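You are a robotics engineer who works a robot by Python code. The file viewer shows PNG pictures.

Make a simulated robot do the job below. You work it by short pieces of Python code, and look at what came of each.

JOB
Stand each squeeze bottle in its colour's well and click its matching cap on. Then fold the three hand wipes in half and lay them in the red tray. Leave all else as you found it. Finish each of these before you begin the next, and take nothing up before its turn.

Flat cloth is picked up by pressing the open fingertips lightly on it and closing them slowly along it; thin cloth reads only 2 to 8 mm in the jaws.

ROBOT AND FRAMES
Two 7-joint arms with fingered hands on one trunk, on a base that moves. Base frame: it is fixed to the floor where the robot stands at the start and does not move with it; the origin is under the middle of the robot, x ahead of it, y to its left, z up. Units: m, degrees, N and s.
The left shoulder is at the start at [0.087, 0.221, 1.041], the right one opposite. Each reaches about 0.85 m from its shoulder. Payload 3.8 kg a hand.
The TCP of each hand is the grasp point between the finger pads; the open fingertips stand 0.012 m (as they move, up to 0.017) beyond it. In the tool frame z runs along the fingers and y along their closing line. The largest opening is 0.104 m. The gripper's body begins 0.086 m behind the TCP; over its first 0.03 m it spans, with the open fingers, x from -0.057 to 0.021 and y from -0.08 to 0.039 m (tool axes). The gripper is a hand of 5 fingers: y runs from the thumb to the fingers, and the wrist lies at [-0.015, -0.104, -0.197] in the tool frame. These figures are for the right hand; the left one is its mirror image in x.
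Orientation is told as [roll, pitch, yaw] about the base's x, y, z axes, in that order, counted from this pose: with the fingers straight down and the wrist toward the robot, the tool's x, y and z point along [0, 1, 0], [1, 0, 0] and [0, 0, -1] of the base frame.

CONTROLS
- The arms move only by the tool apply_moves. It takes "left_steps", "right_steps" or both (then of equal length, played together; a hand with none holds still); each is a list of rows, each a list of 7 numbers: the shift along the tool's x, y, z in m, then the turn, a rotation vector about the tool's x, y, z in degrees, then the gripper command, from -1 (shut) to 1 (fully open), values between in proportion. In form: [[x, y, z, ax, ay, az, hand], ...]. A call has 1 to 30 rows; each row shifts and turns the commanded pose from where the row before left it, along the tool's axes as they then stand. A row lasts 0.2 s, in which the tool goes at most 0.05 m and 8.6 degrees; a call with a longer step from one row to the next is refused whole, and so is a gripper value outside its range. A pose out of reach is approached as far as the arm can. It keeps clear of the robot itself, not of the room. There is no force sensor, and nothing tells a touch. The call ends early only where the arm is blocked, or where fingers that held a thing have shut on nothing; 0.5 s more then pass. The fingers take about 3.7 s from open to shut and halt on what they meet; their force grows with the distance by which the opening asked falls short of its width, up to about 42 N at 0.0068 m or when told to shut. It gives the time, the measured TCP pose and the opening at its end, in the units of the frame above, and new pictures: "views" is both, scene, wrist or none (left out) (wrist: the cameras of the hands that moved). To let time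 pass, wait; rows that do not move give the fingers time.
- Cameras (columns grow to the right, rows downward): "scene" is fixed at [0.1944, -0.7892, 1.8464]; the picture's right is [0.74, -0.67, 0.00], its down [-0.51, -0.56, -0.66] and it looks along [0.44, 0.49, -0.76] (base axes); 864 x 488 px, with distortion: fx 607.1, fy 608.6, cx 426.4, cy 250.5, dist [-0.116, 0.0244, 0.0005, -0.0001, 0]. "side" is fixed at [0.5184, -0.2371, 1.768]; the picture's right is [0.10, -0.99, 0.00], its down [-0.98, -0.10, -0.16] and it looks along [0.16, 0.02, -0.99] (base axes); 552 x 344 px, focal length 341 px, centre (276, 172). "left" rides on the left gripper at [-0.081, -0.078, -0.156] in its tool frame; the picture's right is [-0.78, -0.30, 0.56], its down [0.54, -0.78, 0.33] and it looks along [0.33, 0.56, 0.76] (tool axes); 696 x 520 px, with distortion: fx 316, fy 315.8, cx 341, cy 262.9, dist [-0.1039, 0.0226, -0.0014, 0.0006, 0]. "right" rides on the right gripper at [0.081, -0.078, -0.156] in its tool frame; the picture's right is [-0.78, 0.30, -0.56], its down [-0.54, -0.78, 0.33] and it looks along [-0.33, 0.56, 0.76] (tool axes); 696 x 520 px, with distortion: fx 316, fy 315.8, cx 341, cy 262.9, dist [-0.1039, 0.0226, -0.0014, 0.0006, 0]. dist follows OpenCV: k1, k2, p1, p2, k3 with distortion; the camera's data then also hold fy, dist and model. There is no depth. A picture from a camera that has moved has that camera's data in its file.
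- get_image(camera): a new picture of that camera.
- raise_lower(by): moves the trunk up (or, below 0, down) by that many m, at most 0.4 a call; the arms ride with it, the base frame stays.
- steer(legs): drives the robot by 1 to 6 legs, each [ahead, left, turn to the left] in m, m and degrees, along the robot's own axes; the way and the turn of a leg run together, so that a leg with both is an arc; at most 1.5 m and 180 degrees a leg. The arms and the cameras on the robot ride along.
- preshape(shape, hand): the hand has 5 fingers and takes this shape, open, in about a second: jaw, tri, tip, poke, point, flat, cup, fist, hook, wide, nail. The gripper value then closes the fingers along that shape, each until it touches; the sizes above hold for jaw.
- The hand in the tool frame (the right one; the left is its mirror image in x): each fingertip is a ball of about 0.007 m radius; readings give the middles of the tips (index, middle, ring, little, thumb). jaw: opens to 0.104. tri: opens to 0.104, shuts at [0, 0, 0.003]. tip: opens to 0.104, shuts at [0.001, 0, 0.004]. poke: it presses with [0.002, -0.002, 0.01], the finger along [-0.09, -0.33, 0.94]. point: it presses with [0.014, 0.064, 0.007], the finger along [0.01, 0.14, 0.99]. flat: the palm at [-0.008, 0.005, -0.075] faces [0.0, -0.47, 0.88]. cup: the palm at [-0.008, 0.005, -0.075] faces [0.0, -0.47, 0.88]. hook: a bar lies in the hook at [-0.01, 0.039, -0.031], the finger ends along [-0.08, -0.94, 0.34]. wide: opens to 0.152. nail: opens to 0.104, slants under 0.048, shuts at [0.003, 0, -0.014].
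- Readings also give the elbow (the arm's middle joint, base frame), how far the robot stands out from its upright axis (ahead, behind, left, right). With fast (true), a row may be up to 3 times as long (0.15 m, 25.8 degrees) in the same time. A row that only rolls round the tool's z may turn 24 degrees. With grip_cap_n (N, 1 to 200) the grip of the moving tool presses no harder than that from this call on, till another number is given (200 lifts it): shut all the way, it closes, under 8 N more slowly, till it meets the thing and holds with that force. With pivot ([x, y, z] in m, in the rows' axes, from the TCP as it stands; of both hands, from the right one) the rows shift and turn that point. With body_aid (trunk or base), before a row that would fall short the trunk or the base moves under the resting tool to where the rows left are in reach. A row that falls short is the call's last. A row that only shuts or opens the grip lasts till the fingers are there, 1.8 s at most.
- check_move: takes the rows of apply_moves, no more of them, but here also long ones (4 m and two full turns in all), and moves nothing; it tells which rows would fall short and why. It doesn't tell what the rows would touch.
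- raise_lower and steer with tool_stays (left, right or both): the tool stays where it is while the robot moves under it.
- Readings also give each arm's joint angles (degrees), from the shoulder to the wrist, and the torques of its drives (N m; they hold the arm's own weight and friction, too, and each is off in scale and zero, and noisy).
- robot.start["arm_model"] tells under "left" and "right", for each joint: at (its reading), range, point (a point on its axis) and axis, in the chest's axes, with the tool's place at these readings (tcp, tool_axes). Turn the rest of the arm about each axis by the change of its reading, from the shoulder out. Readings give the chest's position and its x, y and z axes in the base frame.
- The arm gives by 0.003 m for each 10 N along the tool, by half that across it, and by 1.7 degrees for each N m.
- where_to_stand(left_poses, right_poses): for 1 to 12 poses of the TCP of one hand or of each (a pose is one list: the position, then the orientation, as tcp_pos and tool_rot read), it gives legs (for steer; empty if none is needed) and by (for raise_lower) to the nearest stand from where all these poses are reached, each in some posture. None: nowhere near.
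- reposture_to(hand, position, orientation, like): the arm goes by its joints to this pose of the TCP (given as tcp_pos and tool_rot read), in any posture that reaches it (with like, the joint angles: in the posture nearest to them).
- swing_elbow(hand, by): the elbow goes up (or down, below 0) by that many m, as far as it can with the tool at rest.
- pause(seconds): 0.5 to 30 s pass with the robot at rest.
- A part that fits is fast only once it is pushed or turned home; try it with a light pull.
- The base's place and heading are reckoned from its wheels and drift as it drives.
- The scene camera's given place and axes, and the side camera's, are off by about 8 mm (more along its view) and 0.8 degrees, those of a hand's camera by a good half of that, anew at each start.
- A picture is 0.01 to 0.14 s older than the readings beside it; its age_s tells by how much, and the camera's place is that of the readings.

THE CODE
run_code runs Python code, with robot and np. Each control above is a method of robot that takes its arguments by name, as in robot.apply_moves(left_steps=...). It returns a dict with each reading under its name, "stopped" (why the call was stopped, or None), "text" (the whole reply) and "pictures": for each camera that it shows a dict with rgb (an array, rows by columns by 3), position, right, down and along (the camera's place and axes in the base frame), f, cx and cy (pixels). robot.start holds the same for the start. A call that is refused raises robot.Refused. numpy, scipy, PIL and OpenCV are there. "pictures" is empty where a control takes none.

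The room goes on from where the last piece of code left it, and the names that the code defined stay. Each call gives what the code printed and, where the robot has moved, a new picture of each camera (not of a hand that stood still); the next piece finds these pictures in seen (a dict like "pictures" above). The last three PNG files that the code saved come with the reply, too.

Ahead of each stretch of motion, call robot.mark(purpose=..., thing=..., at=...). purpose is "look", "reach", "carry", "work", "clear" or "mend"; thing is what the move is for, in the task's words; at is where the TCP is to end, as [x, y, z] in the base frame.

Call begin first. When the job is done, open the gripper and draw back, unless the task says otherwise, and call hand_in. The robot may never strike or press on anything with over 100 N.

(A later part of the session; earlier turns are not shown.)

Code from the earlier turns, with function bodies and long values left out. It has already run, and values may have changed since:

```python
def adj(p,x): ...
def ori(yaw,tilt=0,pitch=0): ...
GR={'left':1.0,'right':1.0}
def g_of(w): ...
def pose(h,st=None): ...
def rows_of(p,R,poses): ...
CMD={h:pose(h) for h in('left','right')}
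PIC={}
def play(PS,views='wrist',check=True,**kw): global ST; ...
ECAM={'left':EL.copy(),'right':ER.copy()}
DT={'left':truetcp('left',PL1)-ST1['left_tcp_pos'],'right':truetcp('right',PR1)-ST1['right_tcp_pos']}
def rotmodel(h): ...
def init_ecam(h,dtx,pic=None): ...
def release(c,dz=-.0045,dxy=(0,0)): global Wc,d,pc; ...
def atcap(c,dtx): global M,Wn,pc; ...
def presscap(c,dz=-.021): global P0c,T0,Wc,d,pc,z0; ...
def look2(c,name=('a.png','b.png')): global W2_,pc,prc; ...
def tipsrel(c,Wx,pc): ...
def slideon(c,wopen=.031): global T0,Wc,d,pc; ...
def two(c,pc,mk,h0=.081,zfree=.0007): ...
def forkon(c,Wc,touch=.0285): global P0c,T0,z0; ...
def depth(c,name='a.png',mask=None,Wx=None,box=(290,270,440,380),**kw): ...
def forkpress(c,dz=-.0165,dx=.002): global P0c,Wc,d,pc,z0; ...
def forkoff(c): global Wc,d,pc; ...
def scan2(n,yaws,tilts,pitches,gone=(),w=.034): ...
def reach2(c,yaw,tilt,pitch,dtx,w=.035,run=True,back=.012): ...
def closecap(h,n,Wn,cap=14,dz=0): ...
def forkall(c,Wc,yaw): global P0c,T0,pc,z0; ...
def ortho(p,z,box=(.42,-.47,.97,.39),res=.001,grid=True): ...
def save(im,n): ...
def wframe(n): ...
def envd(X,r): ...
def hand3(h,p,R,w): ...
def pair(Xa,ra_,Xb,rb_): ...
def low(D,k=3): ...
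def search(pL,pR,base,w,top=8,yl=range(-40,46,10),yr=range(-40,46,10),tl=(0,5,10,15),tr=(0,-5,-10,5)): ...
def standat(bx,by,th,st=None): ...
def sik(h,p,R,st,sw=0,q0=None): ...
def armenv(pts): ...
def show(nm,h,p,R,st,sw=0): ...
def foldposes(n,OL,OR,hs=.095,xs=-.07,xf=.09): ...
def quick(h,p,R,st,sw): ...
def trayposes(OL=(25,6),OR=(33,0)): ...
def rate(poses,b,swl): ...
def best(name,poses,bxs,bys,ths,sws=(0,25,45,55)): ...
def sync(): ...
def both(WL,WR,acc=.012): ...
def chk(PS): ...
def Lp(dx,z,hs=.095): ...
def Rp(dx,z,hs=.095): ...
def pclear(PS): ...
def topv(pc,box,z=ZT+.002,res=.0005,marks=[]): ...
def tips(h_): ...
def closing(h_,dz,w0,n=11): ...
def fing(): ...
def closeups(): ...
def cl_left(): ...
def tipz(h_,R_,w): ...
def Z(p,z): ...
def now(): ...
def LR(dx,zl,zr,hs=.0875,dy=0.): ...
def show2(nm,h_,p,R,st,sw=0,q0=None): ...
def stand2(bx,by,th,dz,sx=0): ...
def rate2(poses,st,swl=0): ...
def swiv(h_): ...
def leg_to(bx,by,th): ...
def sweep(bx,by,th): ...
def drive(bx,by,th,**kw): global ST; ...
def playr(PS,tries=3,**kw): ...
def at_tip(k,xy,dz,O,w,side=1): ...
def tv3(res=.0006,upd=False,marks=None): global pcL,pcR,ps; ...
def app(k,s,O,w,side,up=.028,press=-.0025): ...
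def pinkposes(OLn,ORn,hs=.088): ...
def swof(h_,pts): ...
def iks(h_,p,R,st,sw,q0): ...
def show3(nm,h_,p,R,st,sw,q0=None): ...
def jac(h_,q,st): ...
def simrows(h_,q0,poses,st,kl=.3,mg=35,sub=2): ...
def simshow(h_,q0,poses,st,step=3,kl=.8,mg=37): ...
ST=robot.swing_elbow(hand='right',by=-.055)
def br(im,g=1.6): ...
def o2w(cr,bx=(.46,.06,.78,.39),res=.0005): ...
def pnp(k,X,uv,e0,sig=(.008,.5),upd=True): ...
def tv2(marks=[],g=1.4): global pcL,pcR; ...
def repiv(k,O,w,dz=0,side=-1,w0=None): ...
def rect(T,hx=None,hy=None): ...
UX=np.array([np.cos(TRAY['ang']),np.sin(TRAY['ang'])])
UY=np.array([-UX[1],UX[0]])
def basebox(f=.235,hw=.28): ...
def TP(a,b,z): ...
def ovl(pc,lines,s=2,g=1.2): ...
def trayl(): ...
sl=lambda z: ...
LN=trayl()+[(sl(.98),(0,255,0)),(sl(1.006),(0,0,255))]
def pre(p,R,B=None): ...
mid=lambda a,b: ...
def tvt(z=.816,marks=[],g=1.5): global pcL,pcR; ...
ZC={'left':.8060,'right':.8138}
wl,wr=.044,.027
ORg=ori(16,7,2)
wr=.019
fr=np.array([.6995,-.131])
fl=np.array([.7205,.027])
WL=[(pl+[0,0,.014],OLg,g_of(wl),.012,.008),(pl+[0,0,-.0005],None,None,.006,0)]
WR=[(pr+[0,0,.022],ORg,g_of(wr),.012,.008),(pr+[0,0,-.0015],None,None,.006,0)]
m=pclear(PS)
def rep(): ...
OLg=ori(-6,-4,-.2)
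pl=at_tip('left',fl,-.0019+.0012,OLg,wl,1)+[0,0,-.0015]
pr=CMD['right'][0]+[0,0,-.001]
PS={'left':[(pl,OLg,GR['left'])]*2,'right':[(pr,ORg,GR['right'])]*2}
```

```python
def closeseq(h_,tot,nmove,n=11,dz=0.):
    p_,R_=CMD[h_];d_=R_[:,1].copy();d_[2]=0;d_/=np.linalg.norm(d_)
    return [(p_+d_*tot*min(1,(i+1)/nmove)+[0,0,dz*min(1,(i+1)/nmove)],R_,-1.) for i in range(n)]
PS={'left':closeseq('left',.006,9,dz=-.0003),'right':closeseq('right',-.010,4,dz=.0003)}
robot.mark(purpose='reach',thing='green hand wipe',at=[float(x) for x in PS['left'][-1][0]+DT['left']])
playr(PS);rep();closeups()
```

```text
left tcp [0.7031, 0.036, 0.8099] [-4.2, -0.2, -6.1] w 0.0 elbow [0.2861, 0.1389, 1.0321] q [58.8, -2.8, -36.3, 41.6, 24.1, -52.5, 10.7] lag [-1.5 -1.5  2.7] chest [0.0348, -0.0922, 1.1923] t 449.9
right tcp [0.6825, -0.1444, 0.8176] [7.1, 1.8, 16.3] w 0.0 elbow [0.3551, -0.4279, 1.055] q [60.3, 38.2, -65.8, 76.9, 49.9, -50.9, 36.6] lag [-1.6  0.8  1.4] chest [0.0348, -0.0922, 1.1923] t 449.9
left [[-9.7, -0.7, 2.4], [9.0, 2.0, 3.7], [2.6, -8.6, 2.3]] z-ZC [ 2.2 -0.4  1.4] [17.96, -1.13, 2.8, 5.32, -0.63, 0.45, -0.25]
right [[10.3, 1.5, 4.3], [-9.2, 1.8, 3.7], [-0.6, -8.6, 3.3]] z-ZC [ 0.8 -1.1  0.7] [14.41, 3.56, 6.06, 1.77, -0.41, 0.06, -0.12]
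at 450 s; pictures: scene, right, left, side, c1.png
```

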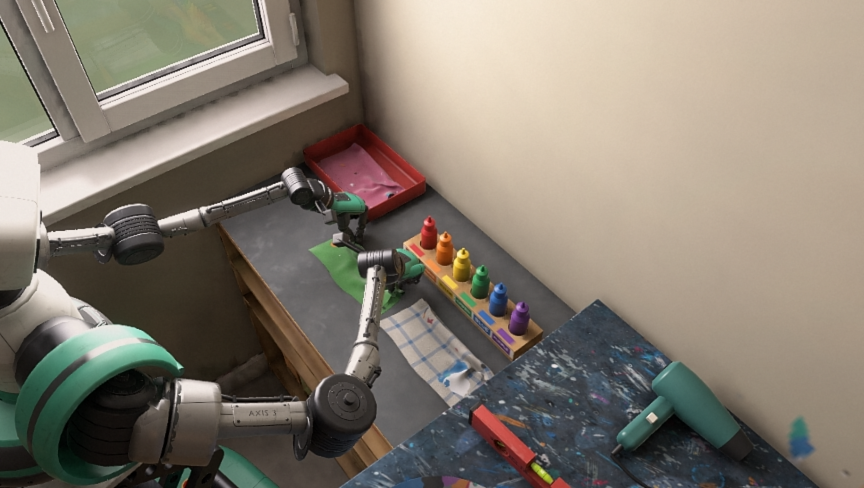

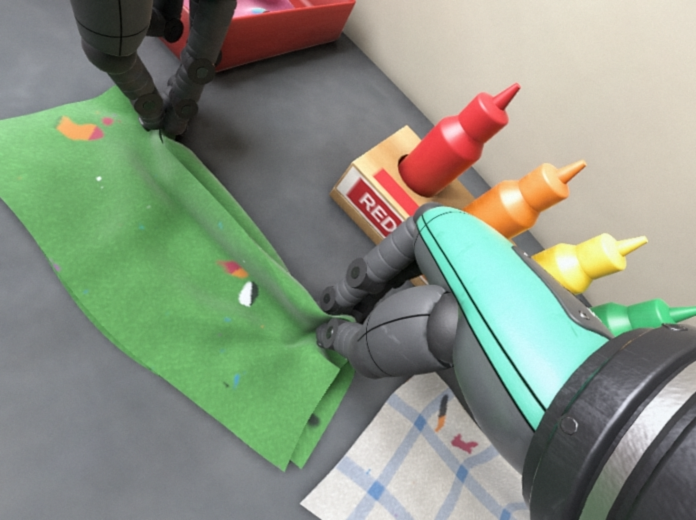

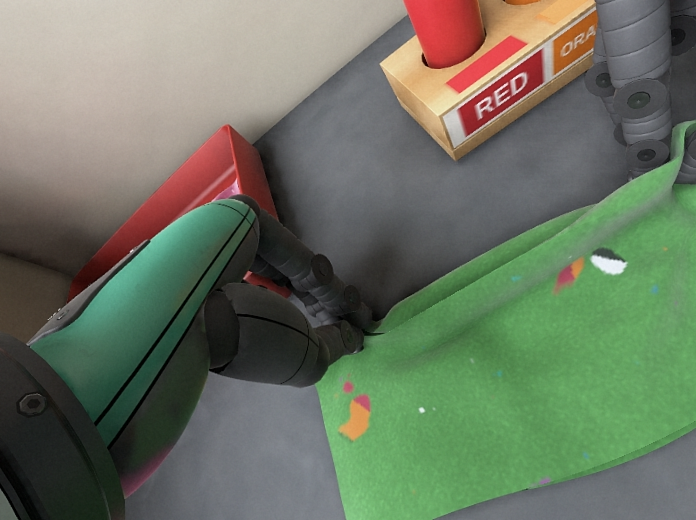

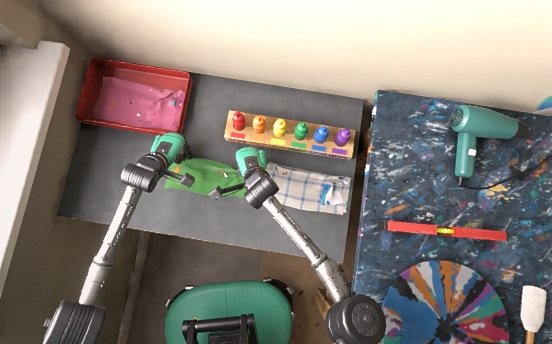

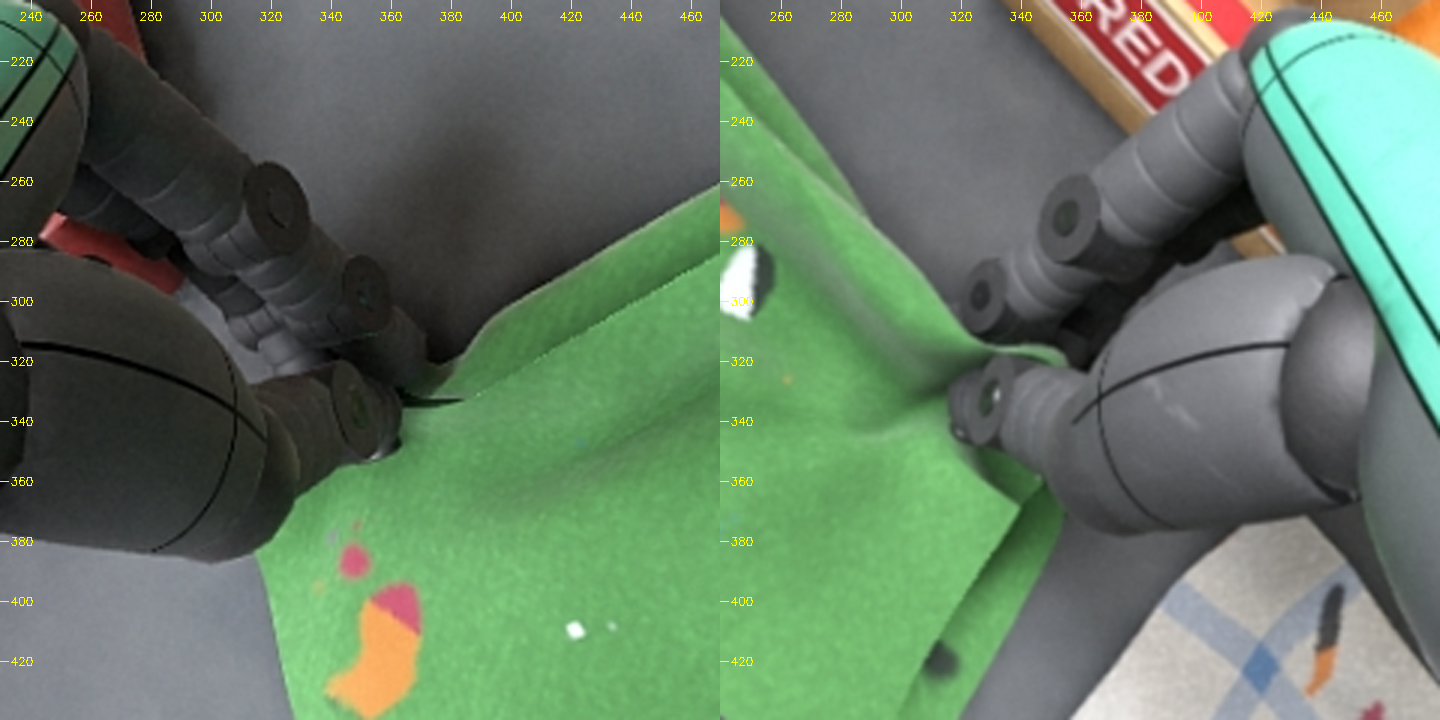

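```python
gl0,gr0=CMD['left'][0].copy(),CMD['right'][0].copy()
WL=[(gl0+[-.003,.002,.018],None,None,.010,.01),(gl0+[-.012,.006,.045],None,None,.018,0)]
WR=[(gr0+[-.001,.002,.018],None,None,.010,.01),(gr0+[-.004,.006,.045],None,None,.018,0)]
PS=both(WL,WR);pclear(PS)
robot.mark(purpose='carry',thing='green hand wipe',at=[float(x) for x in TP(.04,.08,.835)])
playr(PS);rep();closeups()
```

```text
rows 5 [('l.tray', 7), ('r.rack', 18), ('r.bottles', 40), ('l.rack', 90)] pair 19
left tcp [0.6923, 0.0415, 0.8524] [-4.1, -0.2, -6.1] w 0.0 elbow [0.2791, 0.1631, 1.0242] q [57.4, 2.3, -38.0, 55.2, 25.5, -61.5, 14.4] lag [-0.3 -2.   0.2] chest [0.0358, -0.092, 1.1923] t 451.4
right tcp [0.679, -0.1383, 0.86] [7.2, 1.9, 16.3] w 0.0 elbow [0.3591, -0.435, 1.0672] q [62.7, 39.8, -63.9, 82.0, 50.9, -56.7, 38.0] lag [-1.1  0.9 -1.2] chest [0.0358, -0.092, 1.1923] t 451.4
left [[-7.4, -2.4, 1.8], [9.0, 2.0, 3.7], [1.0, -7.2, 2.8]] z-ZC [45.1 42.1 43.5] [20.17, -1.4, 3.97, 6.0, -0.67, 0.48, -0.31]
right [[10.3, 1.5, 4.3], [-9.2, 1.8, 3.7], [-0.6, -8.6, 3.3]] z-ZC [43.2 41.3 43.1] [15.99, 4.19, 7.44, 2.08, -0.56, 0.07, -0.12]
at 451 s; pictures: scene, right, left, side, c1.png
```

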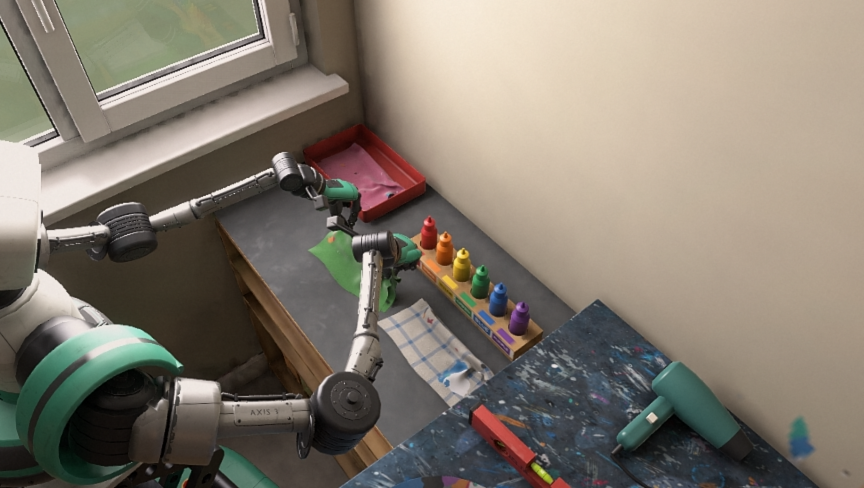

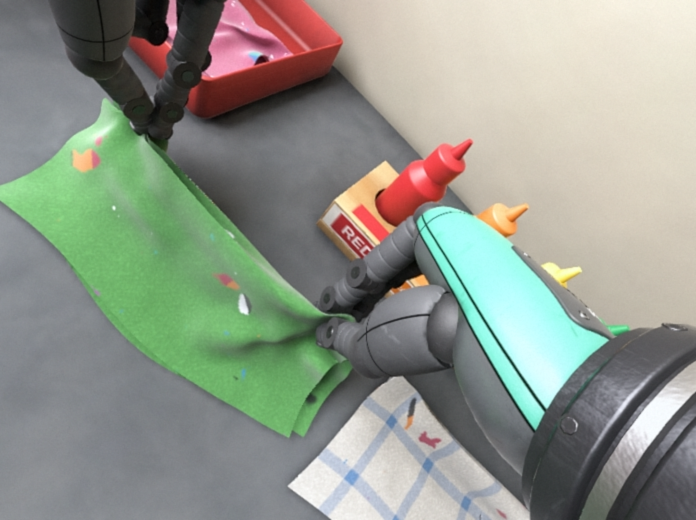

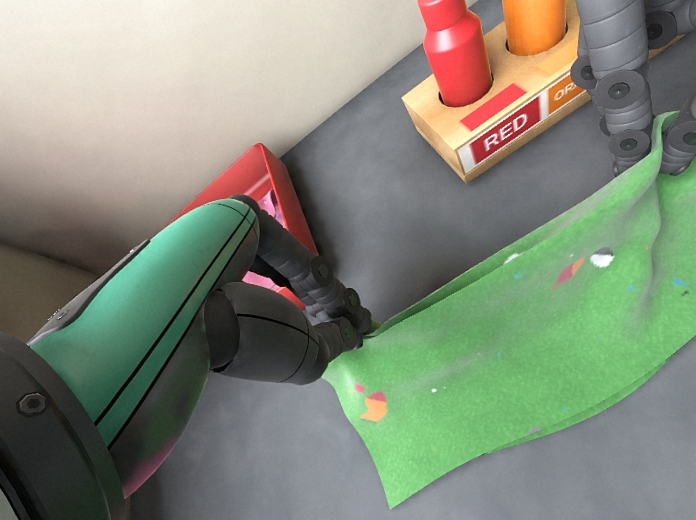

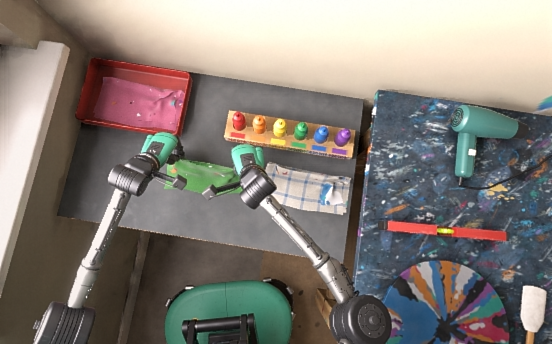

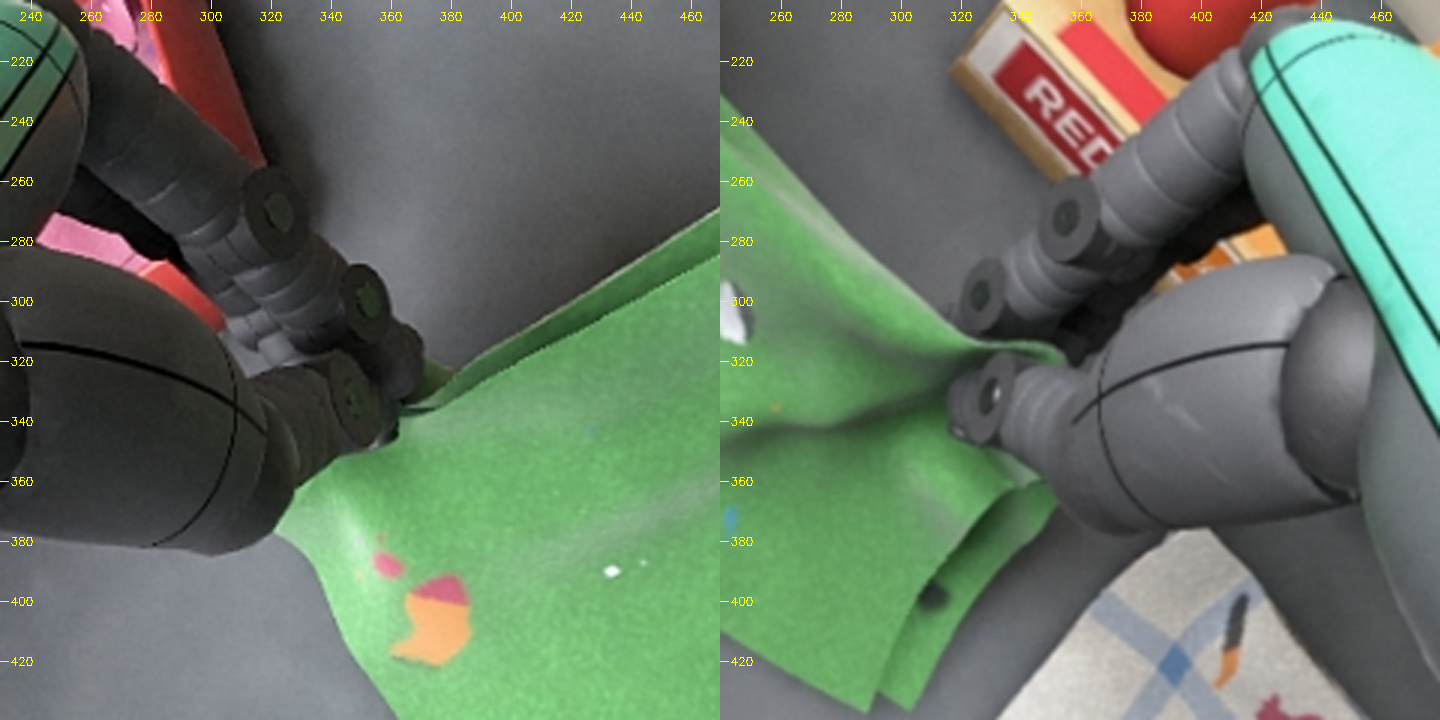

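```python
DT={'left':np.array([-.005,-.008,.013]),'right':np.array([-.010,.005,.005])}
x_,y_,t_=ST['robot x, y, heading'];BT=(x_+.148*np.cos(np.radians(t_)),y_+.148*np.sin(np.radians(t_)),t_)
OLt=ori(16,17,-14);ORt=ori(30,12,-14);sp=.166
pL,RL=pre(TP(-.014,.083,.880)-DT['left'],OLt);pR,RR_=pre(TP(-.014,.083-sp,.880)-DT['right'],ORt)
print(pL,pR,np.linalg.norm(CMD['left'][0]-CMD['right'][0]),np.linalg.norm(pL-pR))
cl,cr=CMD['left'][0],CMD['right'][0]
WL=[(cl+[-.028,.012,.064],ori(-3,0,-3),None,.025,.03),(pL+[-.052,-.012,.052],ori(14,14,-9),None,.035,.03),(pL,RL,None,.018,0)]
WR=[(cr+[-.020,.012,.064],ori(24,9,-3),None,.025,.03),(pR+[-.052,-.012,.052],ori(32,12,-9),None,.035,.03),(pR,RR_,None,.018,0)]
PS=both(WL,WR);m=pclear(PS)
print([round(np.linalg.norm(a[0]-b[0])*1000) for a,b in zip(PS['left'],PS['right'])])
qL=np.array(ST['left_joint angles']);qR=np.array(ST['right_joint angles'])
QL=simshow('left',qL,PS['left'],ST,3);QR=simshow('right',qR,PS['right'],ST,5);
```

```text
[0.6963 0.2535 0.867 ] [0.6902 0.0749 0.875 ] 0.1833926541513592 0.1789147742990625
rows 15 [('l.tray', 34), ('l.sill', 41), ('r.bottles', 46), ('r.tray', 48)] pair 17
[183, 183, 182, 181, 179, 179, 179, 179, 179, 179, 179, 179, 179, 179, 179]
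    0 [0.69 0.04 0.86] [ 56   5 -40  61  27 -63  17] sw -56 err 0 elbow [0.27 0.18 1.02] [('sill', 91)]
    3 [0.67 0.06 0.91] [ 56  13 -43  77  24 -72  25] sw -51 err 0 elbow [0.26 0.21 1.02] [('sill', 58)]
    6 [0.65 0.15 0.92] [ 54  22 -42  84  18 -75  28] sw -46 err 0 elbow [0.24 0.26 1.02] [('sill', 17)]
    9 [0.65 0.24 0.91] [ 52  28 -41  85  13 -74  31] sw -43 err 0 elbow [0.22 0.28 1.02] [('sill', -7)]
    12 [0.68 0.25 0.88] [ 53  24 -44  74   7 -65  33] sw -43 err 0 elbow [0.23 0.27 1.02] [('sill', 7)]
    14 [0.7  0.25 0.87] [ 55  22 -45  67   4 -60  34] sw -43 err 0 elbow [0.24 0.25 1.02] [('sill', 18)]
    0 [ 0.68 -0.14  0.87] [ 63  41 -64  85  50 -58  39] sw -20 err 0 elbow [ 0.36 -0.44  1.07] [('hi', 93)]
    5 [ 0.65 -0.06  0.93] [ 66  37 -63  92  50 -58  39] sw -23 err 0 elbow [ 0.37 -0.42  1.07] [('hi', 99)]
    10 [0.65 0.06 0.91] [ 67  19 -66  78  41 -51  42] sw -28 err 0 elbow [ 0.39 -0.33  1.06] [('hi', 124)]
    14 [0.69 0.07 0.88] [ 66  13 -67  65  37 -41  42] sw -29 err 0 elbow [ 0.38 -0.3   1.05] [('hi', 135)]
at 451 s; pictures: none, as the robot has not moved
```

```python
OLt=ori(16,17,-15);ORt=ori(30,12,-15)
pL,RL=pre(TP(.016,.083,.878)-DT['left'],OLt);pR,RR_=pre(TP(.016,.083-sp,.878)-DT['right'],ORt);print(pL,pR)
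WL=[(cl+[-.004,.014,.062],ori(-3,0,0),None,.025,.03),(pL+[-.042,-.016,.048],ori(14,14,-3),None,.035,.03),(pL,RL,None,.018,0)]
WR=[(cr+[-.004,.014,.062],ori(24,9,0),None,.025,.03),(pR+[-.046,-.016,.048],ori(32,12,-5),None,.035,.03),(pR,RR_,None,.018,0)]
PS=both(WL,WR);m=pclear(PS);print(swiv('left'))
QL=simshow('left',qL,PS['left'],ST,3);print();simshow('left',qL,PS['left'],ST,3,kl=.5,mg=28);QR=simshow('right',qR,PS['right'],ST,5);
print(robot.check_move(**{h+'_steps':rows_of(*CMD[h],PS[h]) for h in PS})['text'][:60])
```

```text
[0.7262 0.2515 0.865 ] [0.7202 0.0729 0.873 ]
rows 14 [('r.tray', 26), ('l.tray', 26), ('l.sill', 42), ('r.bottles', 44)] pair 19
(-58.8, [('sill', 105), ('lwall', 160)])
    0 [0.69 0.05 0.86] [ 57   5 -39  59  27 -63  16] sw -56 err 0 elbow [0.28 0.18 1.02] [('sill', 93)]
    3 [0.69 0.07 0.91] [ 62   9 -43  66  26 -71  22] sw -50 err 0 elbow [0.28 0.2  1.04] [('sill', 74)]
    6 [0.69 0.16 0.91] [ 62  17 -45  68  22 -74  26] sw -45 err 0 elbow [0.27 0.24 1.05] [('sill', 42)]
    9 [0.69 0.23 0.9 ] [ 62  20 -46  66  15 -70  29] sw -42 err 0 elbow [0.26 0.25 1.05] [('sill', 28)]
    12 [0.72 0.25 0.87] [ 61  18 -49  57   6 -57  34] sw -41 err 0 elbow [0.26 0.24 1.04] [('sill', 35)]
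    13 [0.73 0.25 0.86] [ 60  18 -49  56   4 -55  36] sw -40 err 0 elbow [0.27 0.24 1.04] [('sill', 38)]

    0 [0.69 0.05 0.86] [ 57   4 -38  59  26 -63  15] sw -58 err 0 elbow [0.28 0.17 1.02] [('sill', 96)]
    3 [0.69 0.07 0.91] [ 59   7 -38  66  22 -73  19] sw -56 err 0 elbow [0.28 0.19 1.03] [('sill', 84)]
    6 [0.69 0.16 0.91] [ 59  14 -38  68  17 -75  22] sw -52 err 0 elbow [0.27 0.22 1.03] [('sill', 52)]
    9 [0.69 0.23 0.9 ] [ 59  17 -39  66  11 -71  25] sw -49 err 0 elbow [0.26 0.24 1.04] [('sill', 36)]
    12 [0.72 0.25 0.87] [ 58  16 -42  57   2 -57  31] sw -48 err 0 elbow [0.26 0.23 1.03] [('sill', 43)]
    13 [0.73 0.25 0.86] [ 58  15 -42  56   0 -55  32] sw -47 err 0 elbow [0.26 0.23 1.03] [('sill', 45)]
    0 [ 0.68 -0.14  0.87] [ 64  40 -64  84  51 -58  38] sw -20 err 0 elbow [ 0.36 -0.43  1.07] [('hi', 93)]
    5 [ 0.68 -0.05  0.92] [ 69  31 -63  81  55 -58  32] sw -24 err 0 elbow [ 0.38 -0.39  1.08] [('hi', 112)]
    10 [0.69 0.06 0.9 ] [ 70  14 -66  64  48 -47  33] sw -28 err 0 elbow [ 0.39 -0.3   1.07] [('hi', 149)]
    13 [0.72 0.07 0.87] [ 68  10 -67  55  42 -36  35] sw -29 err 0 elbow [ 0.39 -0.28  1.06] [('hi', 155)]
every row is in reach
left fingertips at the last pose, as n
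at 451 s; pictures: scene, side
```

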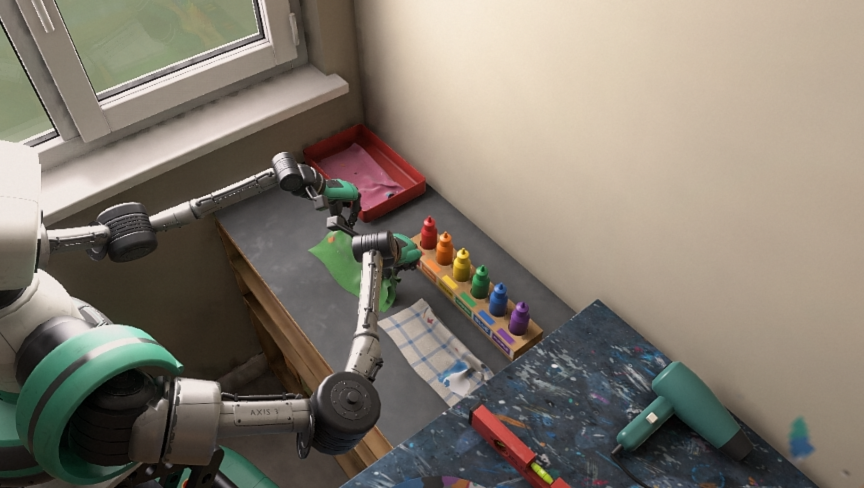

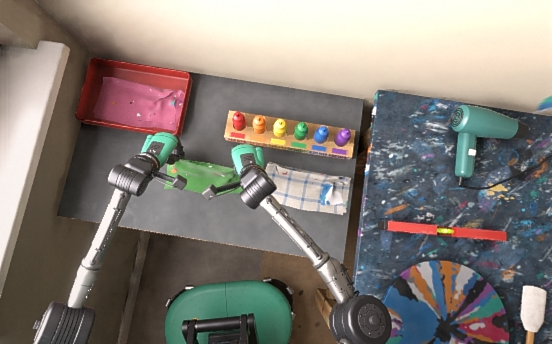

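```python
robot.mark(purpose='carry',thing='green hand wipe',at=[float(x) for x in TP(.04,.083,.835)])
playr(PS);print(swiv('left'));sweep(*BT)
for k in('left','right'): PIC[k]=robot.get_image(camera=k)['pictures'][k]
for k in('left','right'): init_ecam(k,DT[k])
pcL=adj(PIC['left'],ECAM['left']);pcR=adj(PIC['right'],ECAM['right'])
save(ovl(pcL,LN),'a.png');save(ovl(pcR,LN),'b.png')
```

```text
left tcp [0.7257, 0.2509, 0.8659] [17.7, -14.1, 11.4] w 0.0 elbow [0.2679, 0.216, 1.0301] q [58.4, 13.1, -41.0, 53.5, -1.2, -54.9, 30.7] lag [-0.5 -0.6  0.9] chest [0.0357, -0.0921, 1.1923] t 454.8
right tcp [0.7185, 0.0733, 0.8726] [12.3, -14.6, 26.9] w 0.0 elbow [0.384, -0.284, 1.0589] q [67.5, 9.9, -66.2, 53.6, 43.4, -35.3, 32.9] lag [-1.7  0.4 -0.4] chest [0.0357, -0.0921, 1.1923] t 454.8
(-49.4, [('sill', 55), ('lwall', 109)])
left [0.875 0.275 0.865] elbow [0.414 0.246 1.03 ]
right [0.868 0.098 0.87 ] elbow [ 0.531 -0.254  1.06 ]
[('r.tray', 10), ('l.sill', 12), ('l.tray', 12), ('larm.sill', 18)]
at 456 s; pictures: scene, right, left, side, a.png, b.png
```

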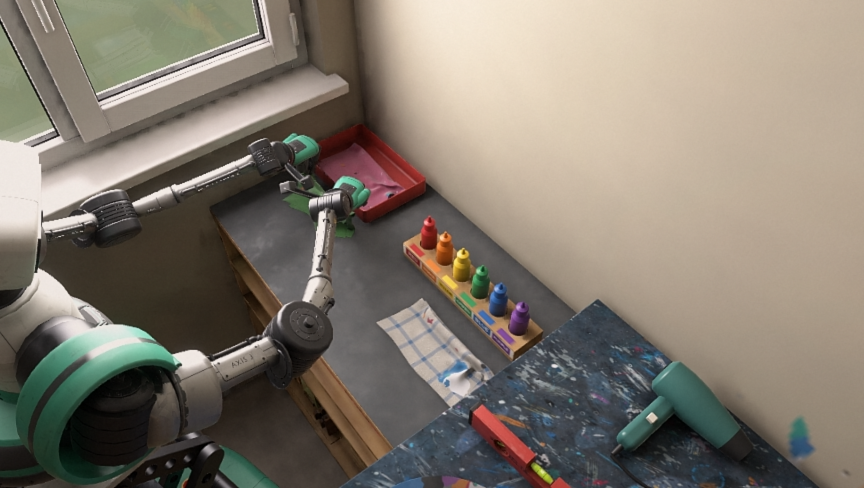

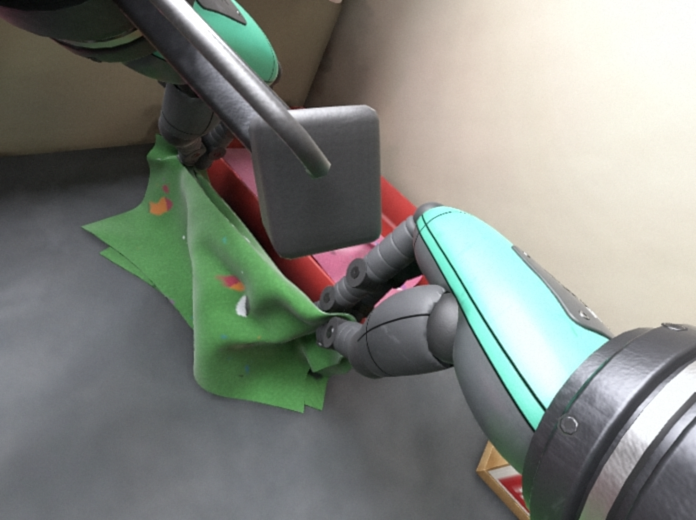

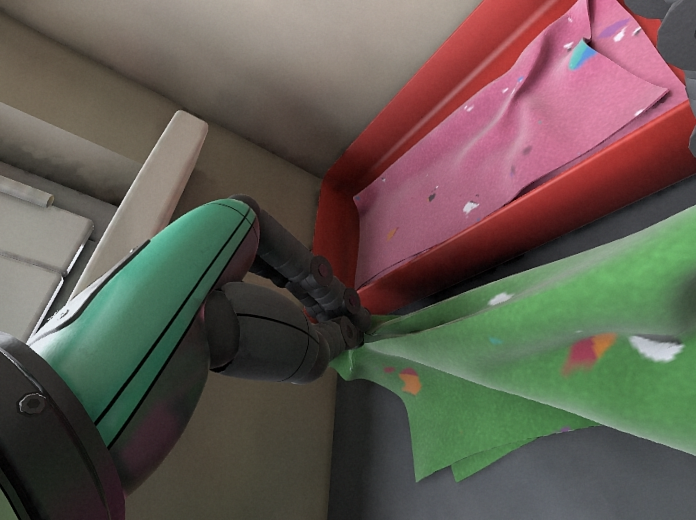

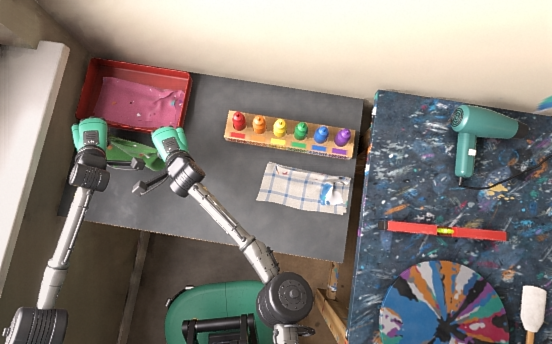

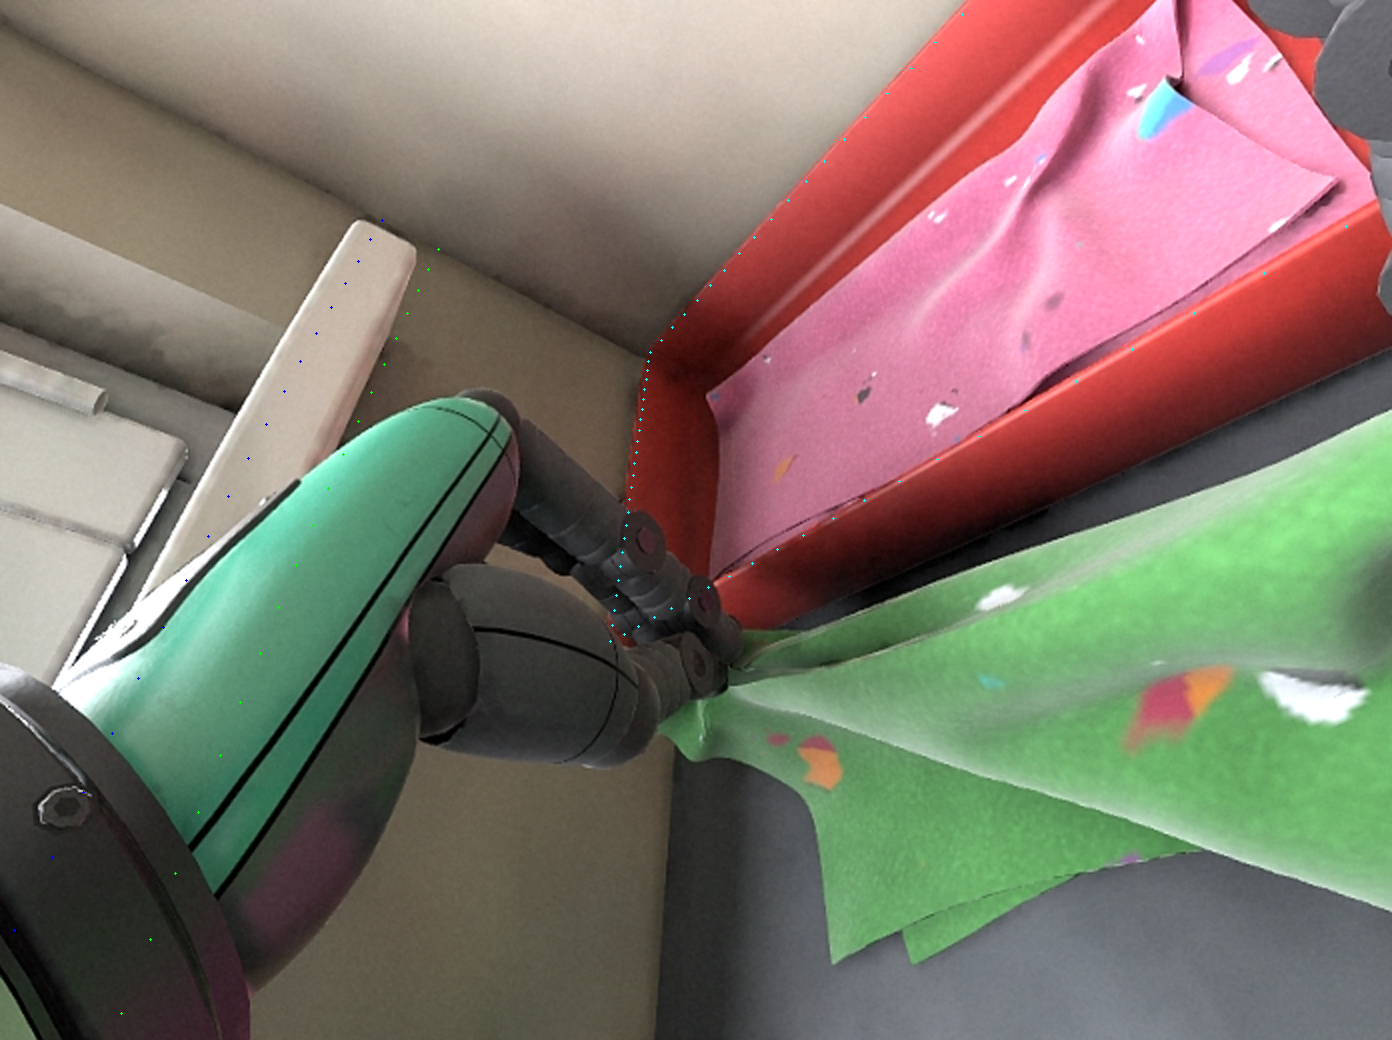

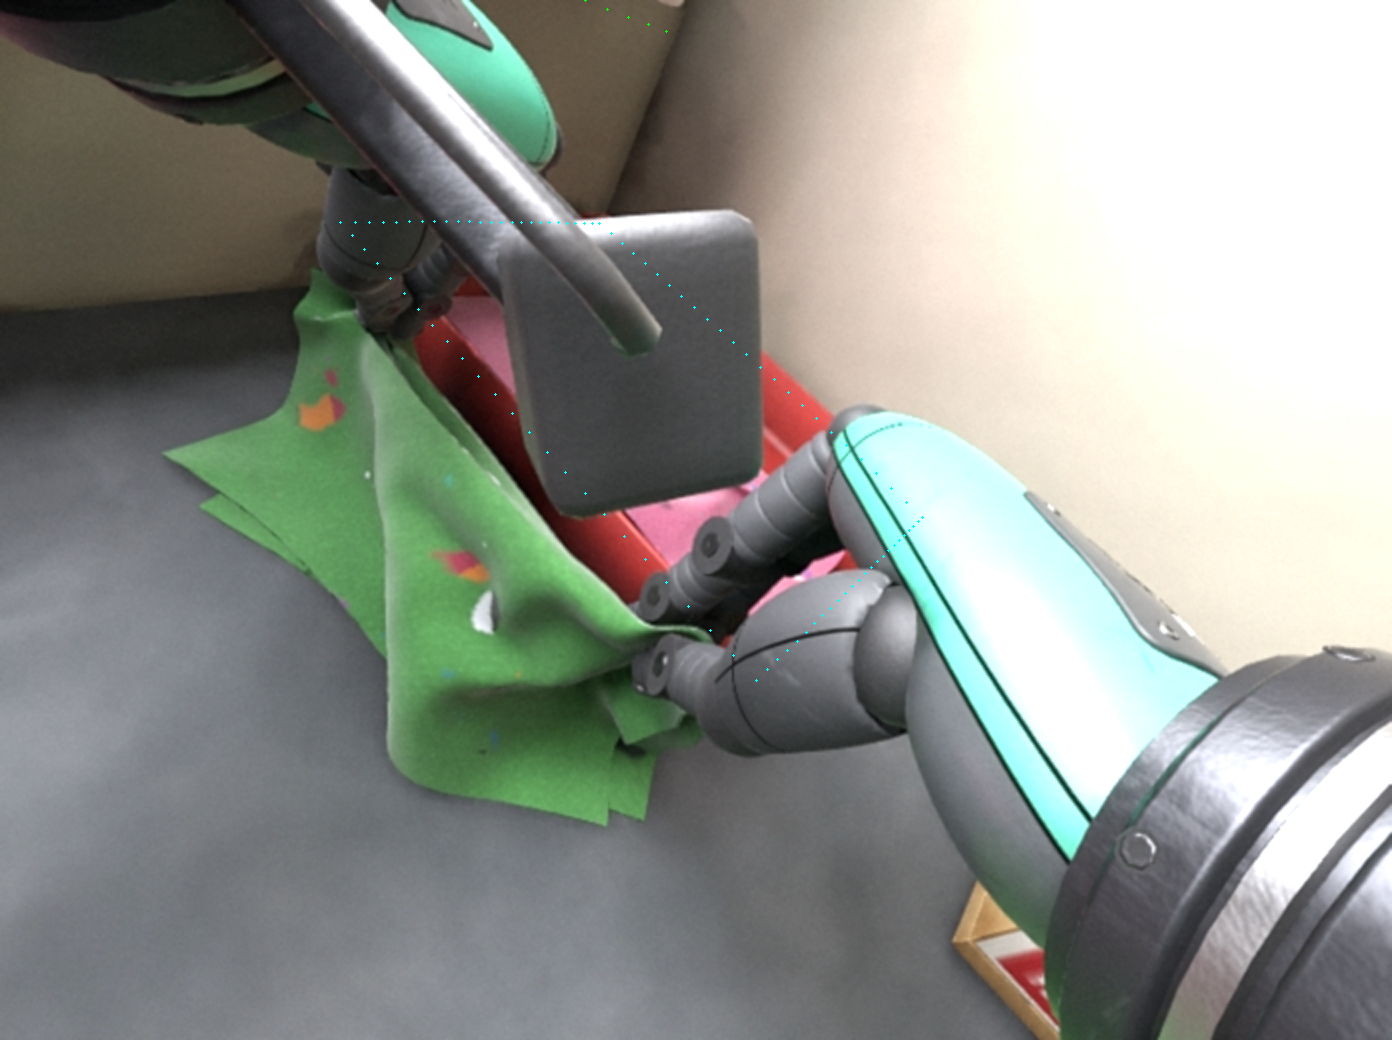

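```python
robot.mark(purpose='carry',thing='green hand wipe',at=[float(x) for x in TP(.016,.083,.878)])
drive(*BT);print(swiv('left'))
for k in('left','right'): PIC[k]=robot.get_image(camera=k)['pictures'][k]
pcL=adj(PIC['left'],ECAM['left']);pcR=adj(PIC['right'],ECAM['right'])
save(ovl(pcL,LN),'a.png');save(ovl(pcR,LN),'b.png')
```

```text
leg [0.148 0.    0.   ]
None [0.1901, -0.0717, 10.6]
left tcp [0.8744, 0.2781, 0.8664] [17.7, -14.3, 11.5] w 0.0 elbow [0.4179, 0.2429, 1.0303] q [58.5, 12.9, -41.1, 52.9, -1.5, -54.5, 31.0] lag [0. 0. 0.] chest [0.1821, -0.0646, 1.1921] t 463.6
right tcp [0.8671, 0.1005, 0.872] [12.3, -14.6, 26.7] w 0.0 elbow [0.533, -0.255, 1.0598] q [67.6, 9.5, -66.2, 52.6, 43.8, -35.0, 32.4] lag [0. 0. 0.] chest [0.1821, -0.0646, 1.1921] t 463.6
(-49.4, [('sill', 20), ('lwall', 74)])
at 464 s; pictures: scene, right, left, side, a.png, b.png
```

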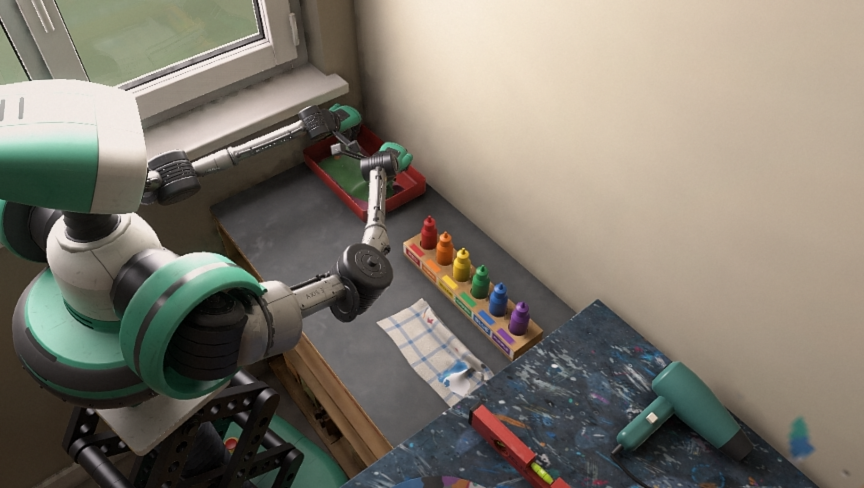

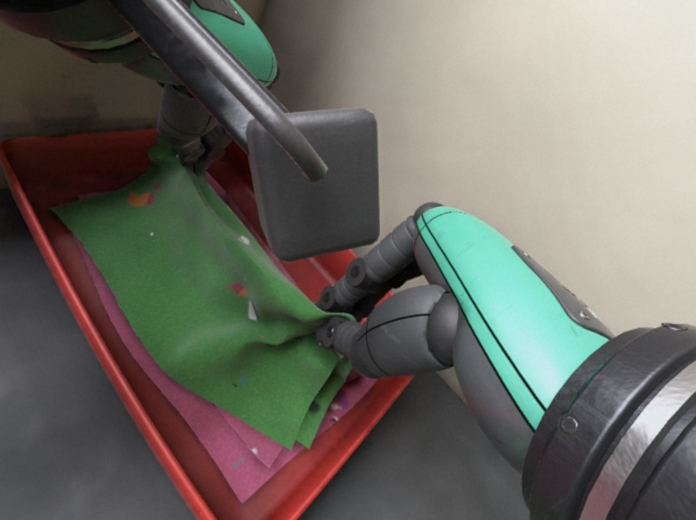

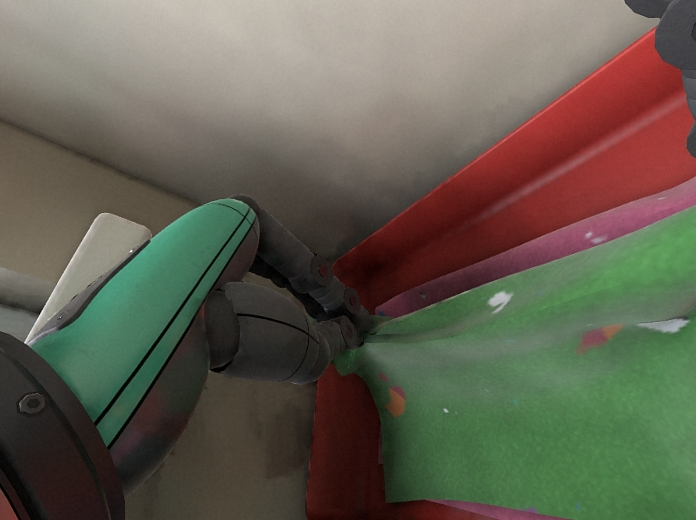

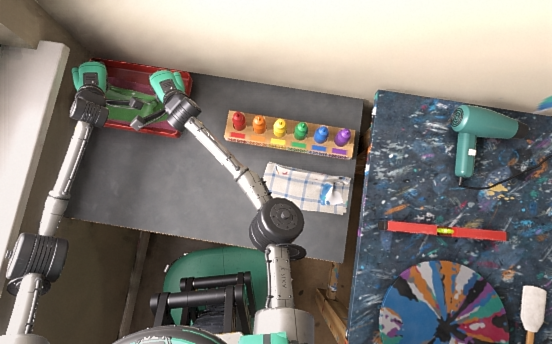

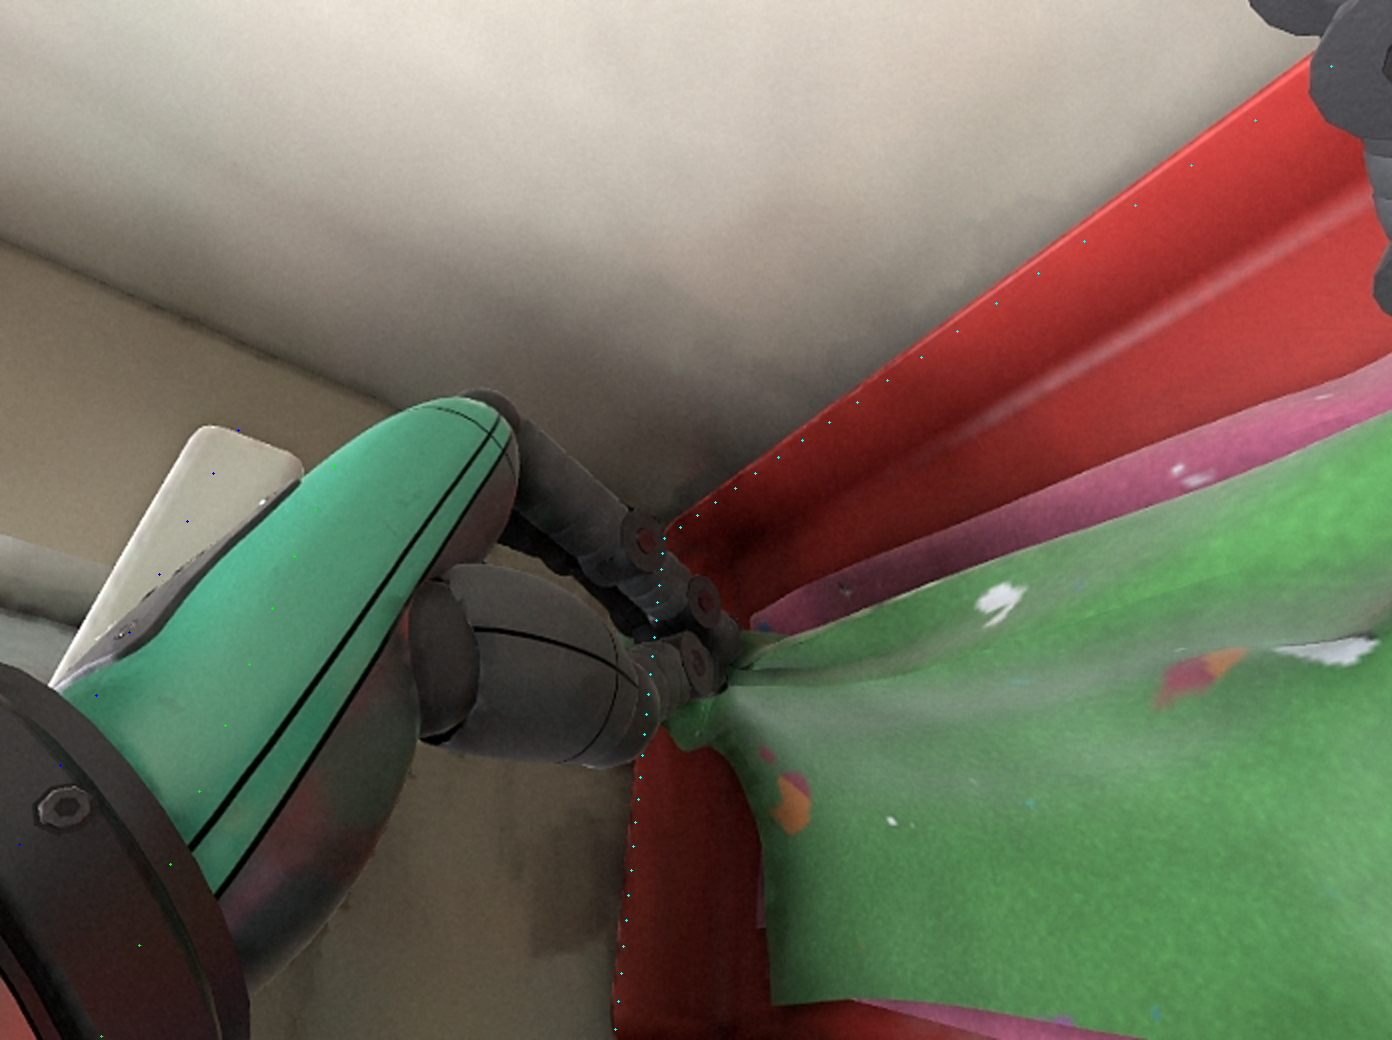

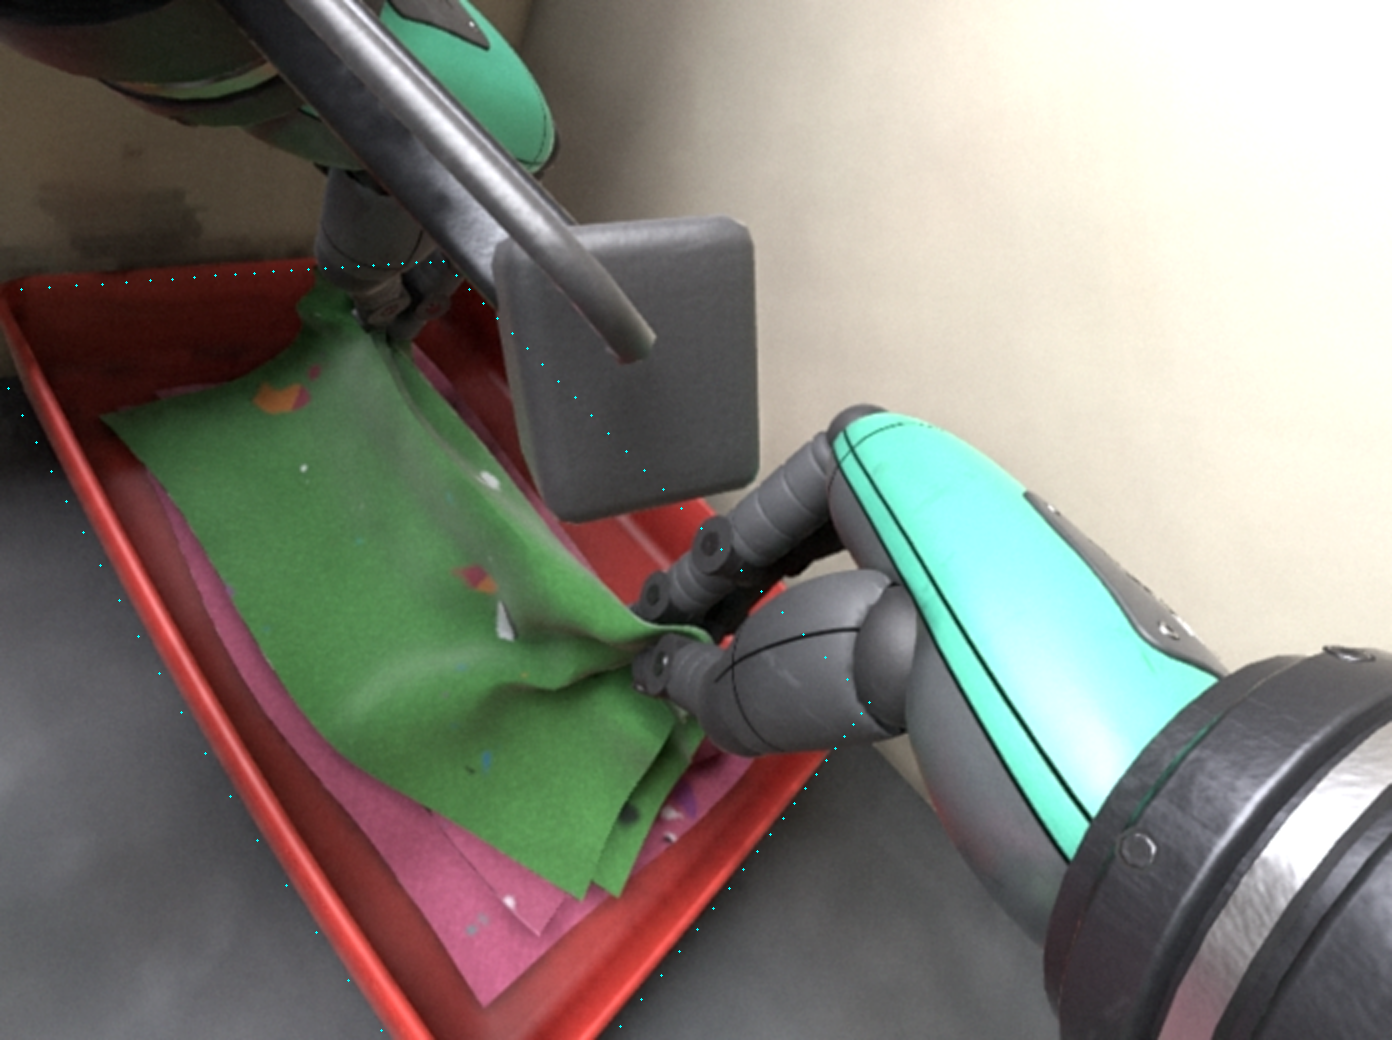

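```python
OLe=ori(16,15,-20);ORe=ori(30,9,-20)
cl,cr=CMD['left'][0],CMD['right'][0]
pl=np.r_[cl[:2]+UX*.025-UY*.002,.8235];pr=np.r_[cr[:2]+UX*.027-UY*.005,.8300]
WL=[((cl+pl)/2+np.r_[UX*.003,.002],None,None,.012,.015),(pl,OLe,None,.010,0)];WR=[((cr+pr)/2+np.r_[UX*.003,.002],None,None,.012,.015),(pr,ORe,None,.010,0)]
WL=[(pl,OLe,None,.011,0)];WR=[(pr,ORe,None,.011,0)]
PS=both(WL,WR);m=pclear(PS)
simshow('left',np.array(ST['left_joint angles']),PS['left'],ST,3,kl=.5,mg=28);simshow('right',np.array(ST['right_joint angles']),PS['right'],ST,3,kl=.5,mg=28)
if m>.004:
    robot.mark(purpose='carry',thing='green hand wipe',at=[float(x) for x in pl+DT['left']])
    print(play(PS),swiv('left'))
```

```text
rows 5 [('r.tray', 8), ('l.tray', 12), ('l.sill', 12), ('r.wall', 26)] pair 19
    0 [0.88 0.28 0.86] [ 58  14 -41  53  -2 -53  32] sw -49 err 0 elbow [0.41 0.25 1.03] [('sill', 16)]
    3 [0.9  0.28 0.83] [ 59  10 -42  43  -7 -42  37] sw -49 err 0 elbow [0.42 0.23 1.03] [('sill', 33)]
    4 [0.9  0.27 0.82] [ 59   9 -42  40  -8 -39  39] sw -49 err 0 elbow [0.42 0.23 1.03] [('sill', 38)]
    0 [0.87 0.1  0.87] [ 67   9 -67  52  41 -34  34] sw -29 err 0 elbow [ 0.53 -0.25  1.06] [('bottles', 75)]
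    3 [0.89 0.09 0.84] [ 66   5 -68  43  38 -26  33] sw -29 err 0 elbow [ 0.53 -0.23  1.05] [('bottles', 48)]
    4 [0.89 0.09 0.83] [ 66   4 -68  40  38 -23  32] sw -29 err 0 elbow [ 0.52 -0.23  1.05] [('bottles', 42)]
left tcp [0.8982, 0.2741, 0.8242] [16.0, -19.3, 10.3] w 0.0 elbow [0.4291, 0.218, 1.035] q [60.0, 7.7, -42.0, 37.4, -9.0, -38.8, 39.1] lag [-1.  -0.3  0.7] chest [0.1818, -0.0646, 1.1922] t 465.2
right tcp [0.8928, 0.0948, 0.83] [9.6, -19.7, 26.8] w 0.0 elbow [0.524, -0.226, 1.0531] q [66.1, 3.8, -67.3, 38.3, 41.7, -22.1, 28.4] lag [-0.9  1.1  0. ] chest [0.1818, -0.0646, 1.1922] t 465.2
True (-49.9, [('sill', 45), ('lwall', 99)])
at 465 s; pictures: scene, right, left, side
```

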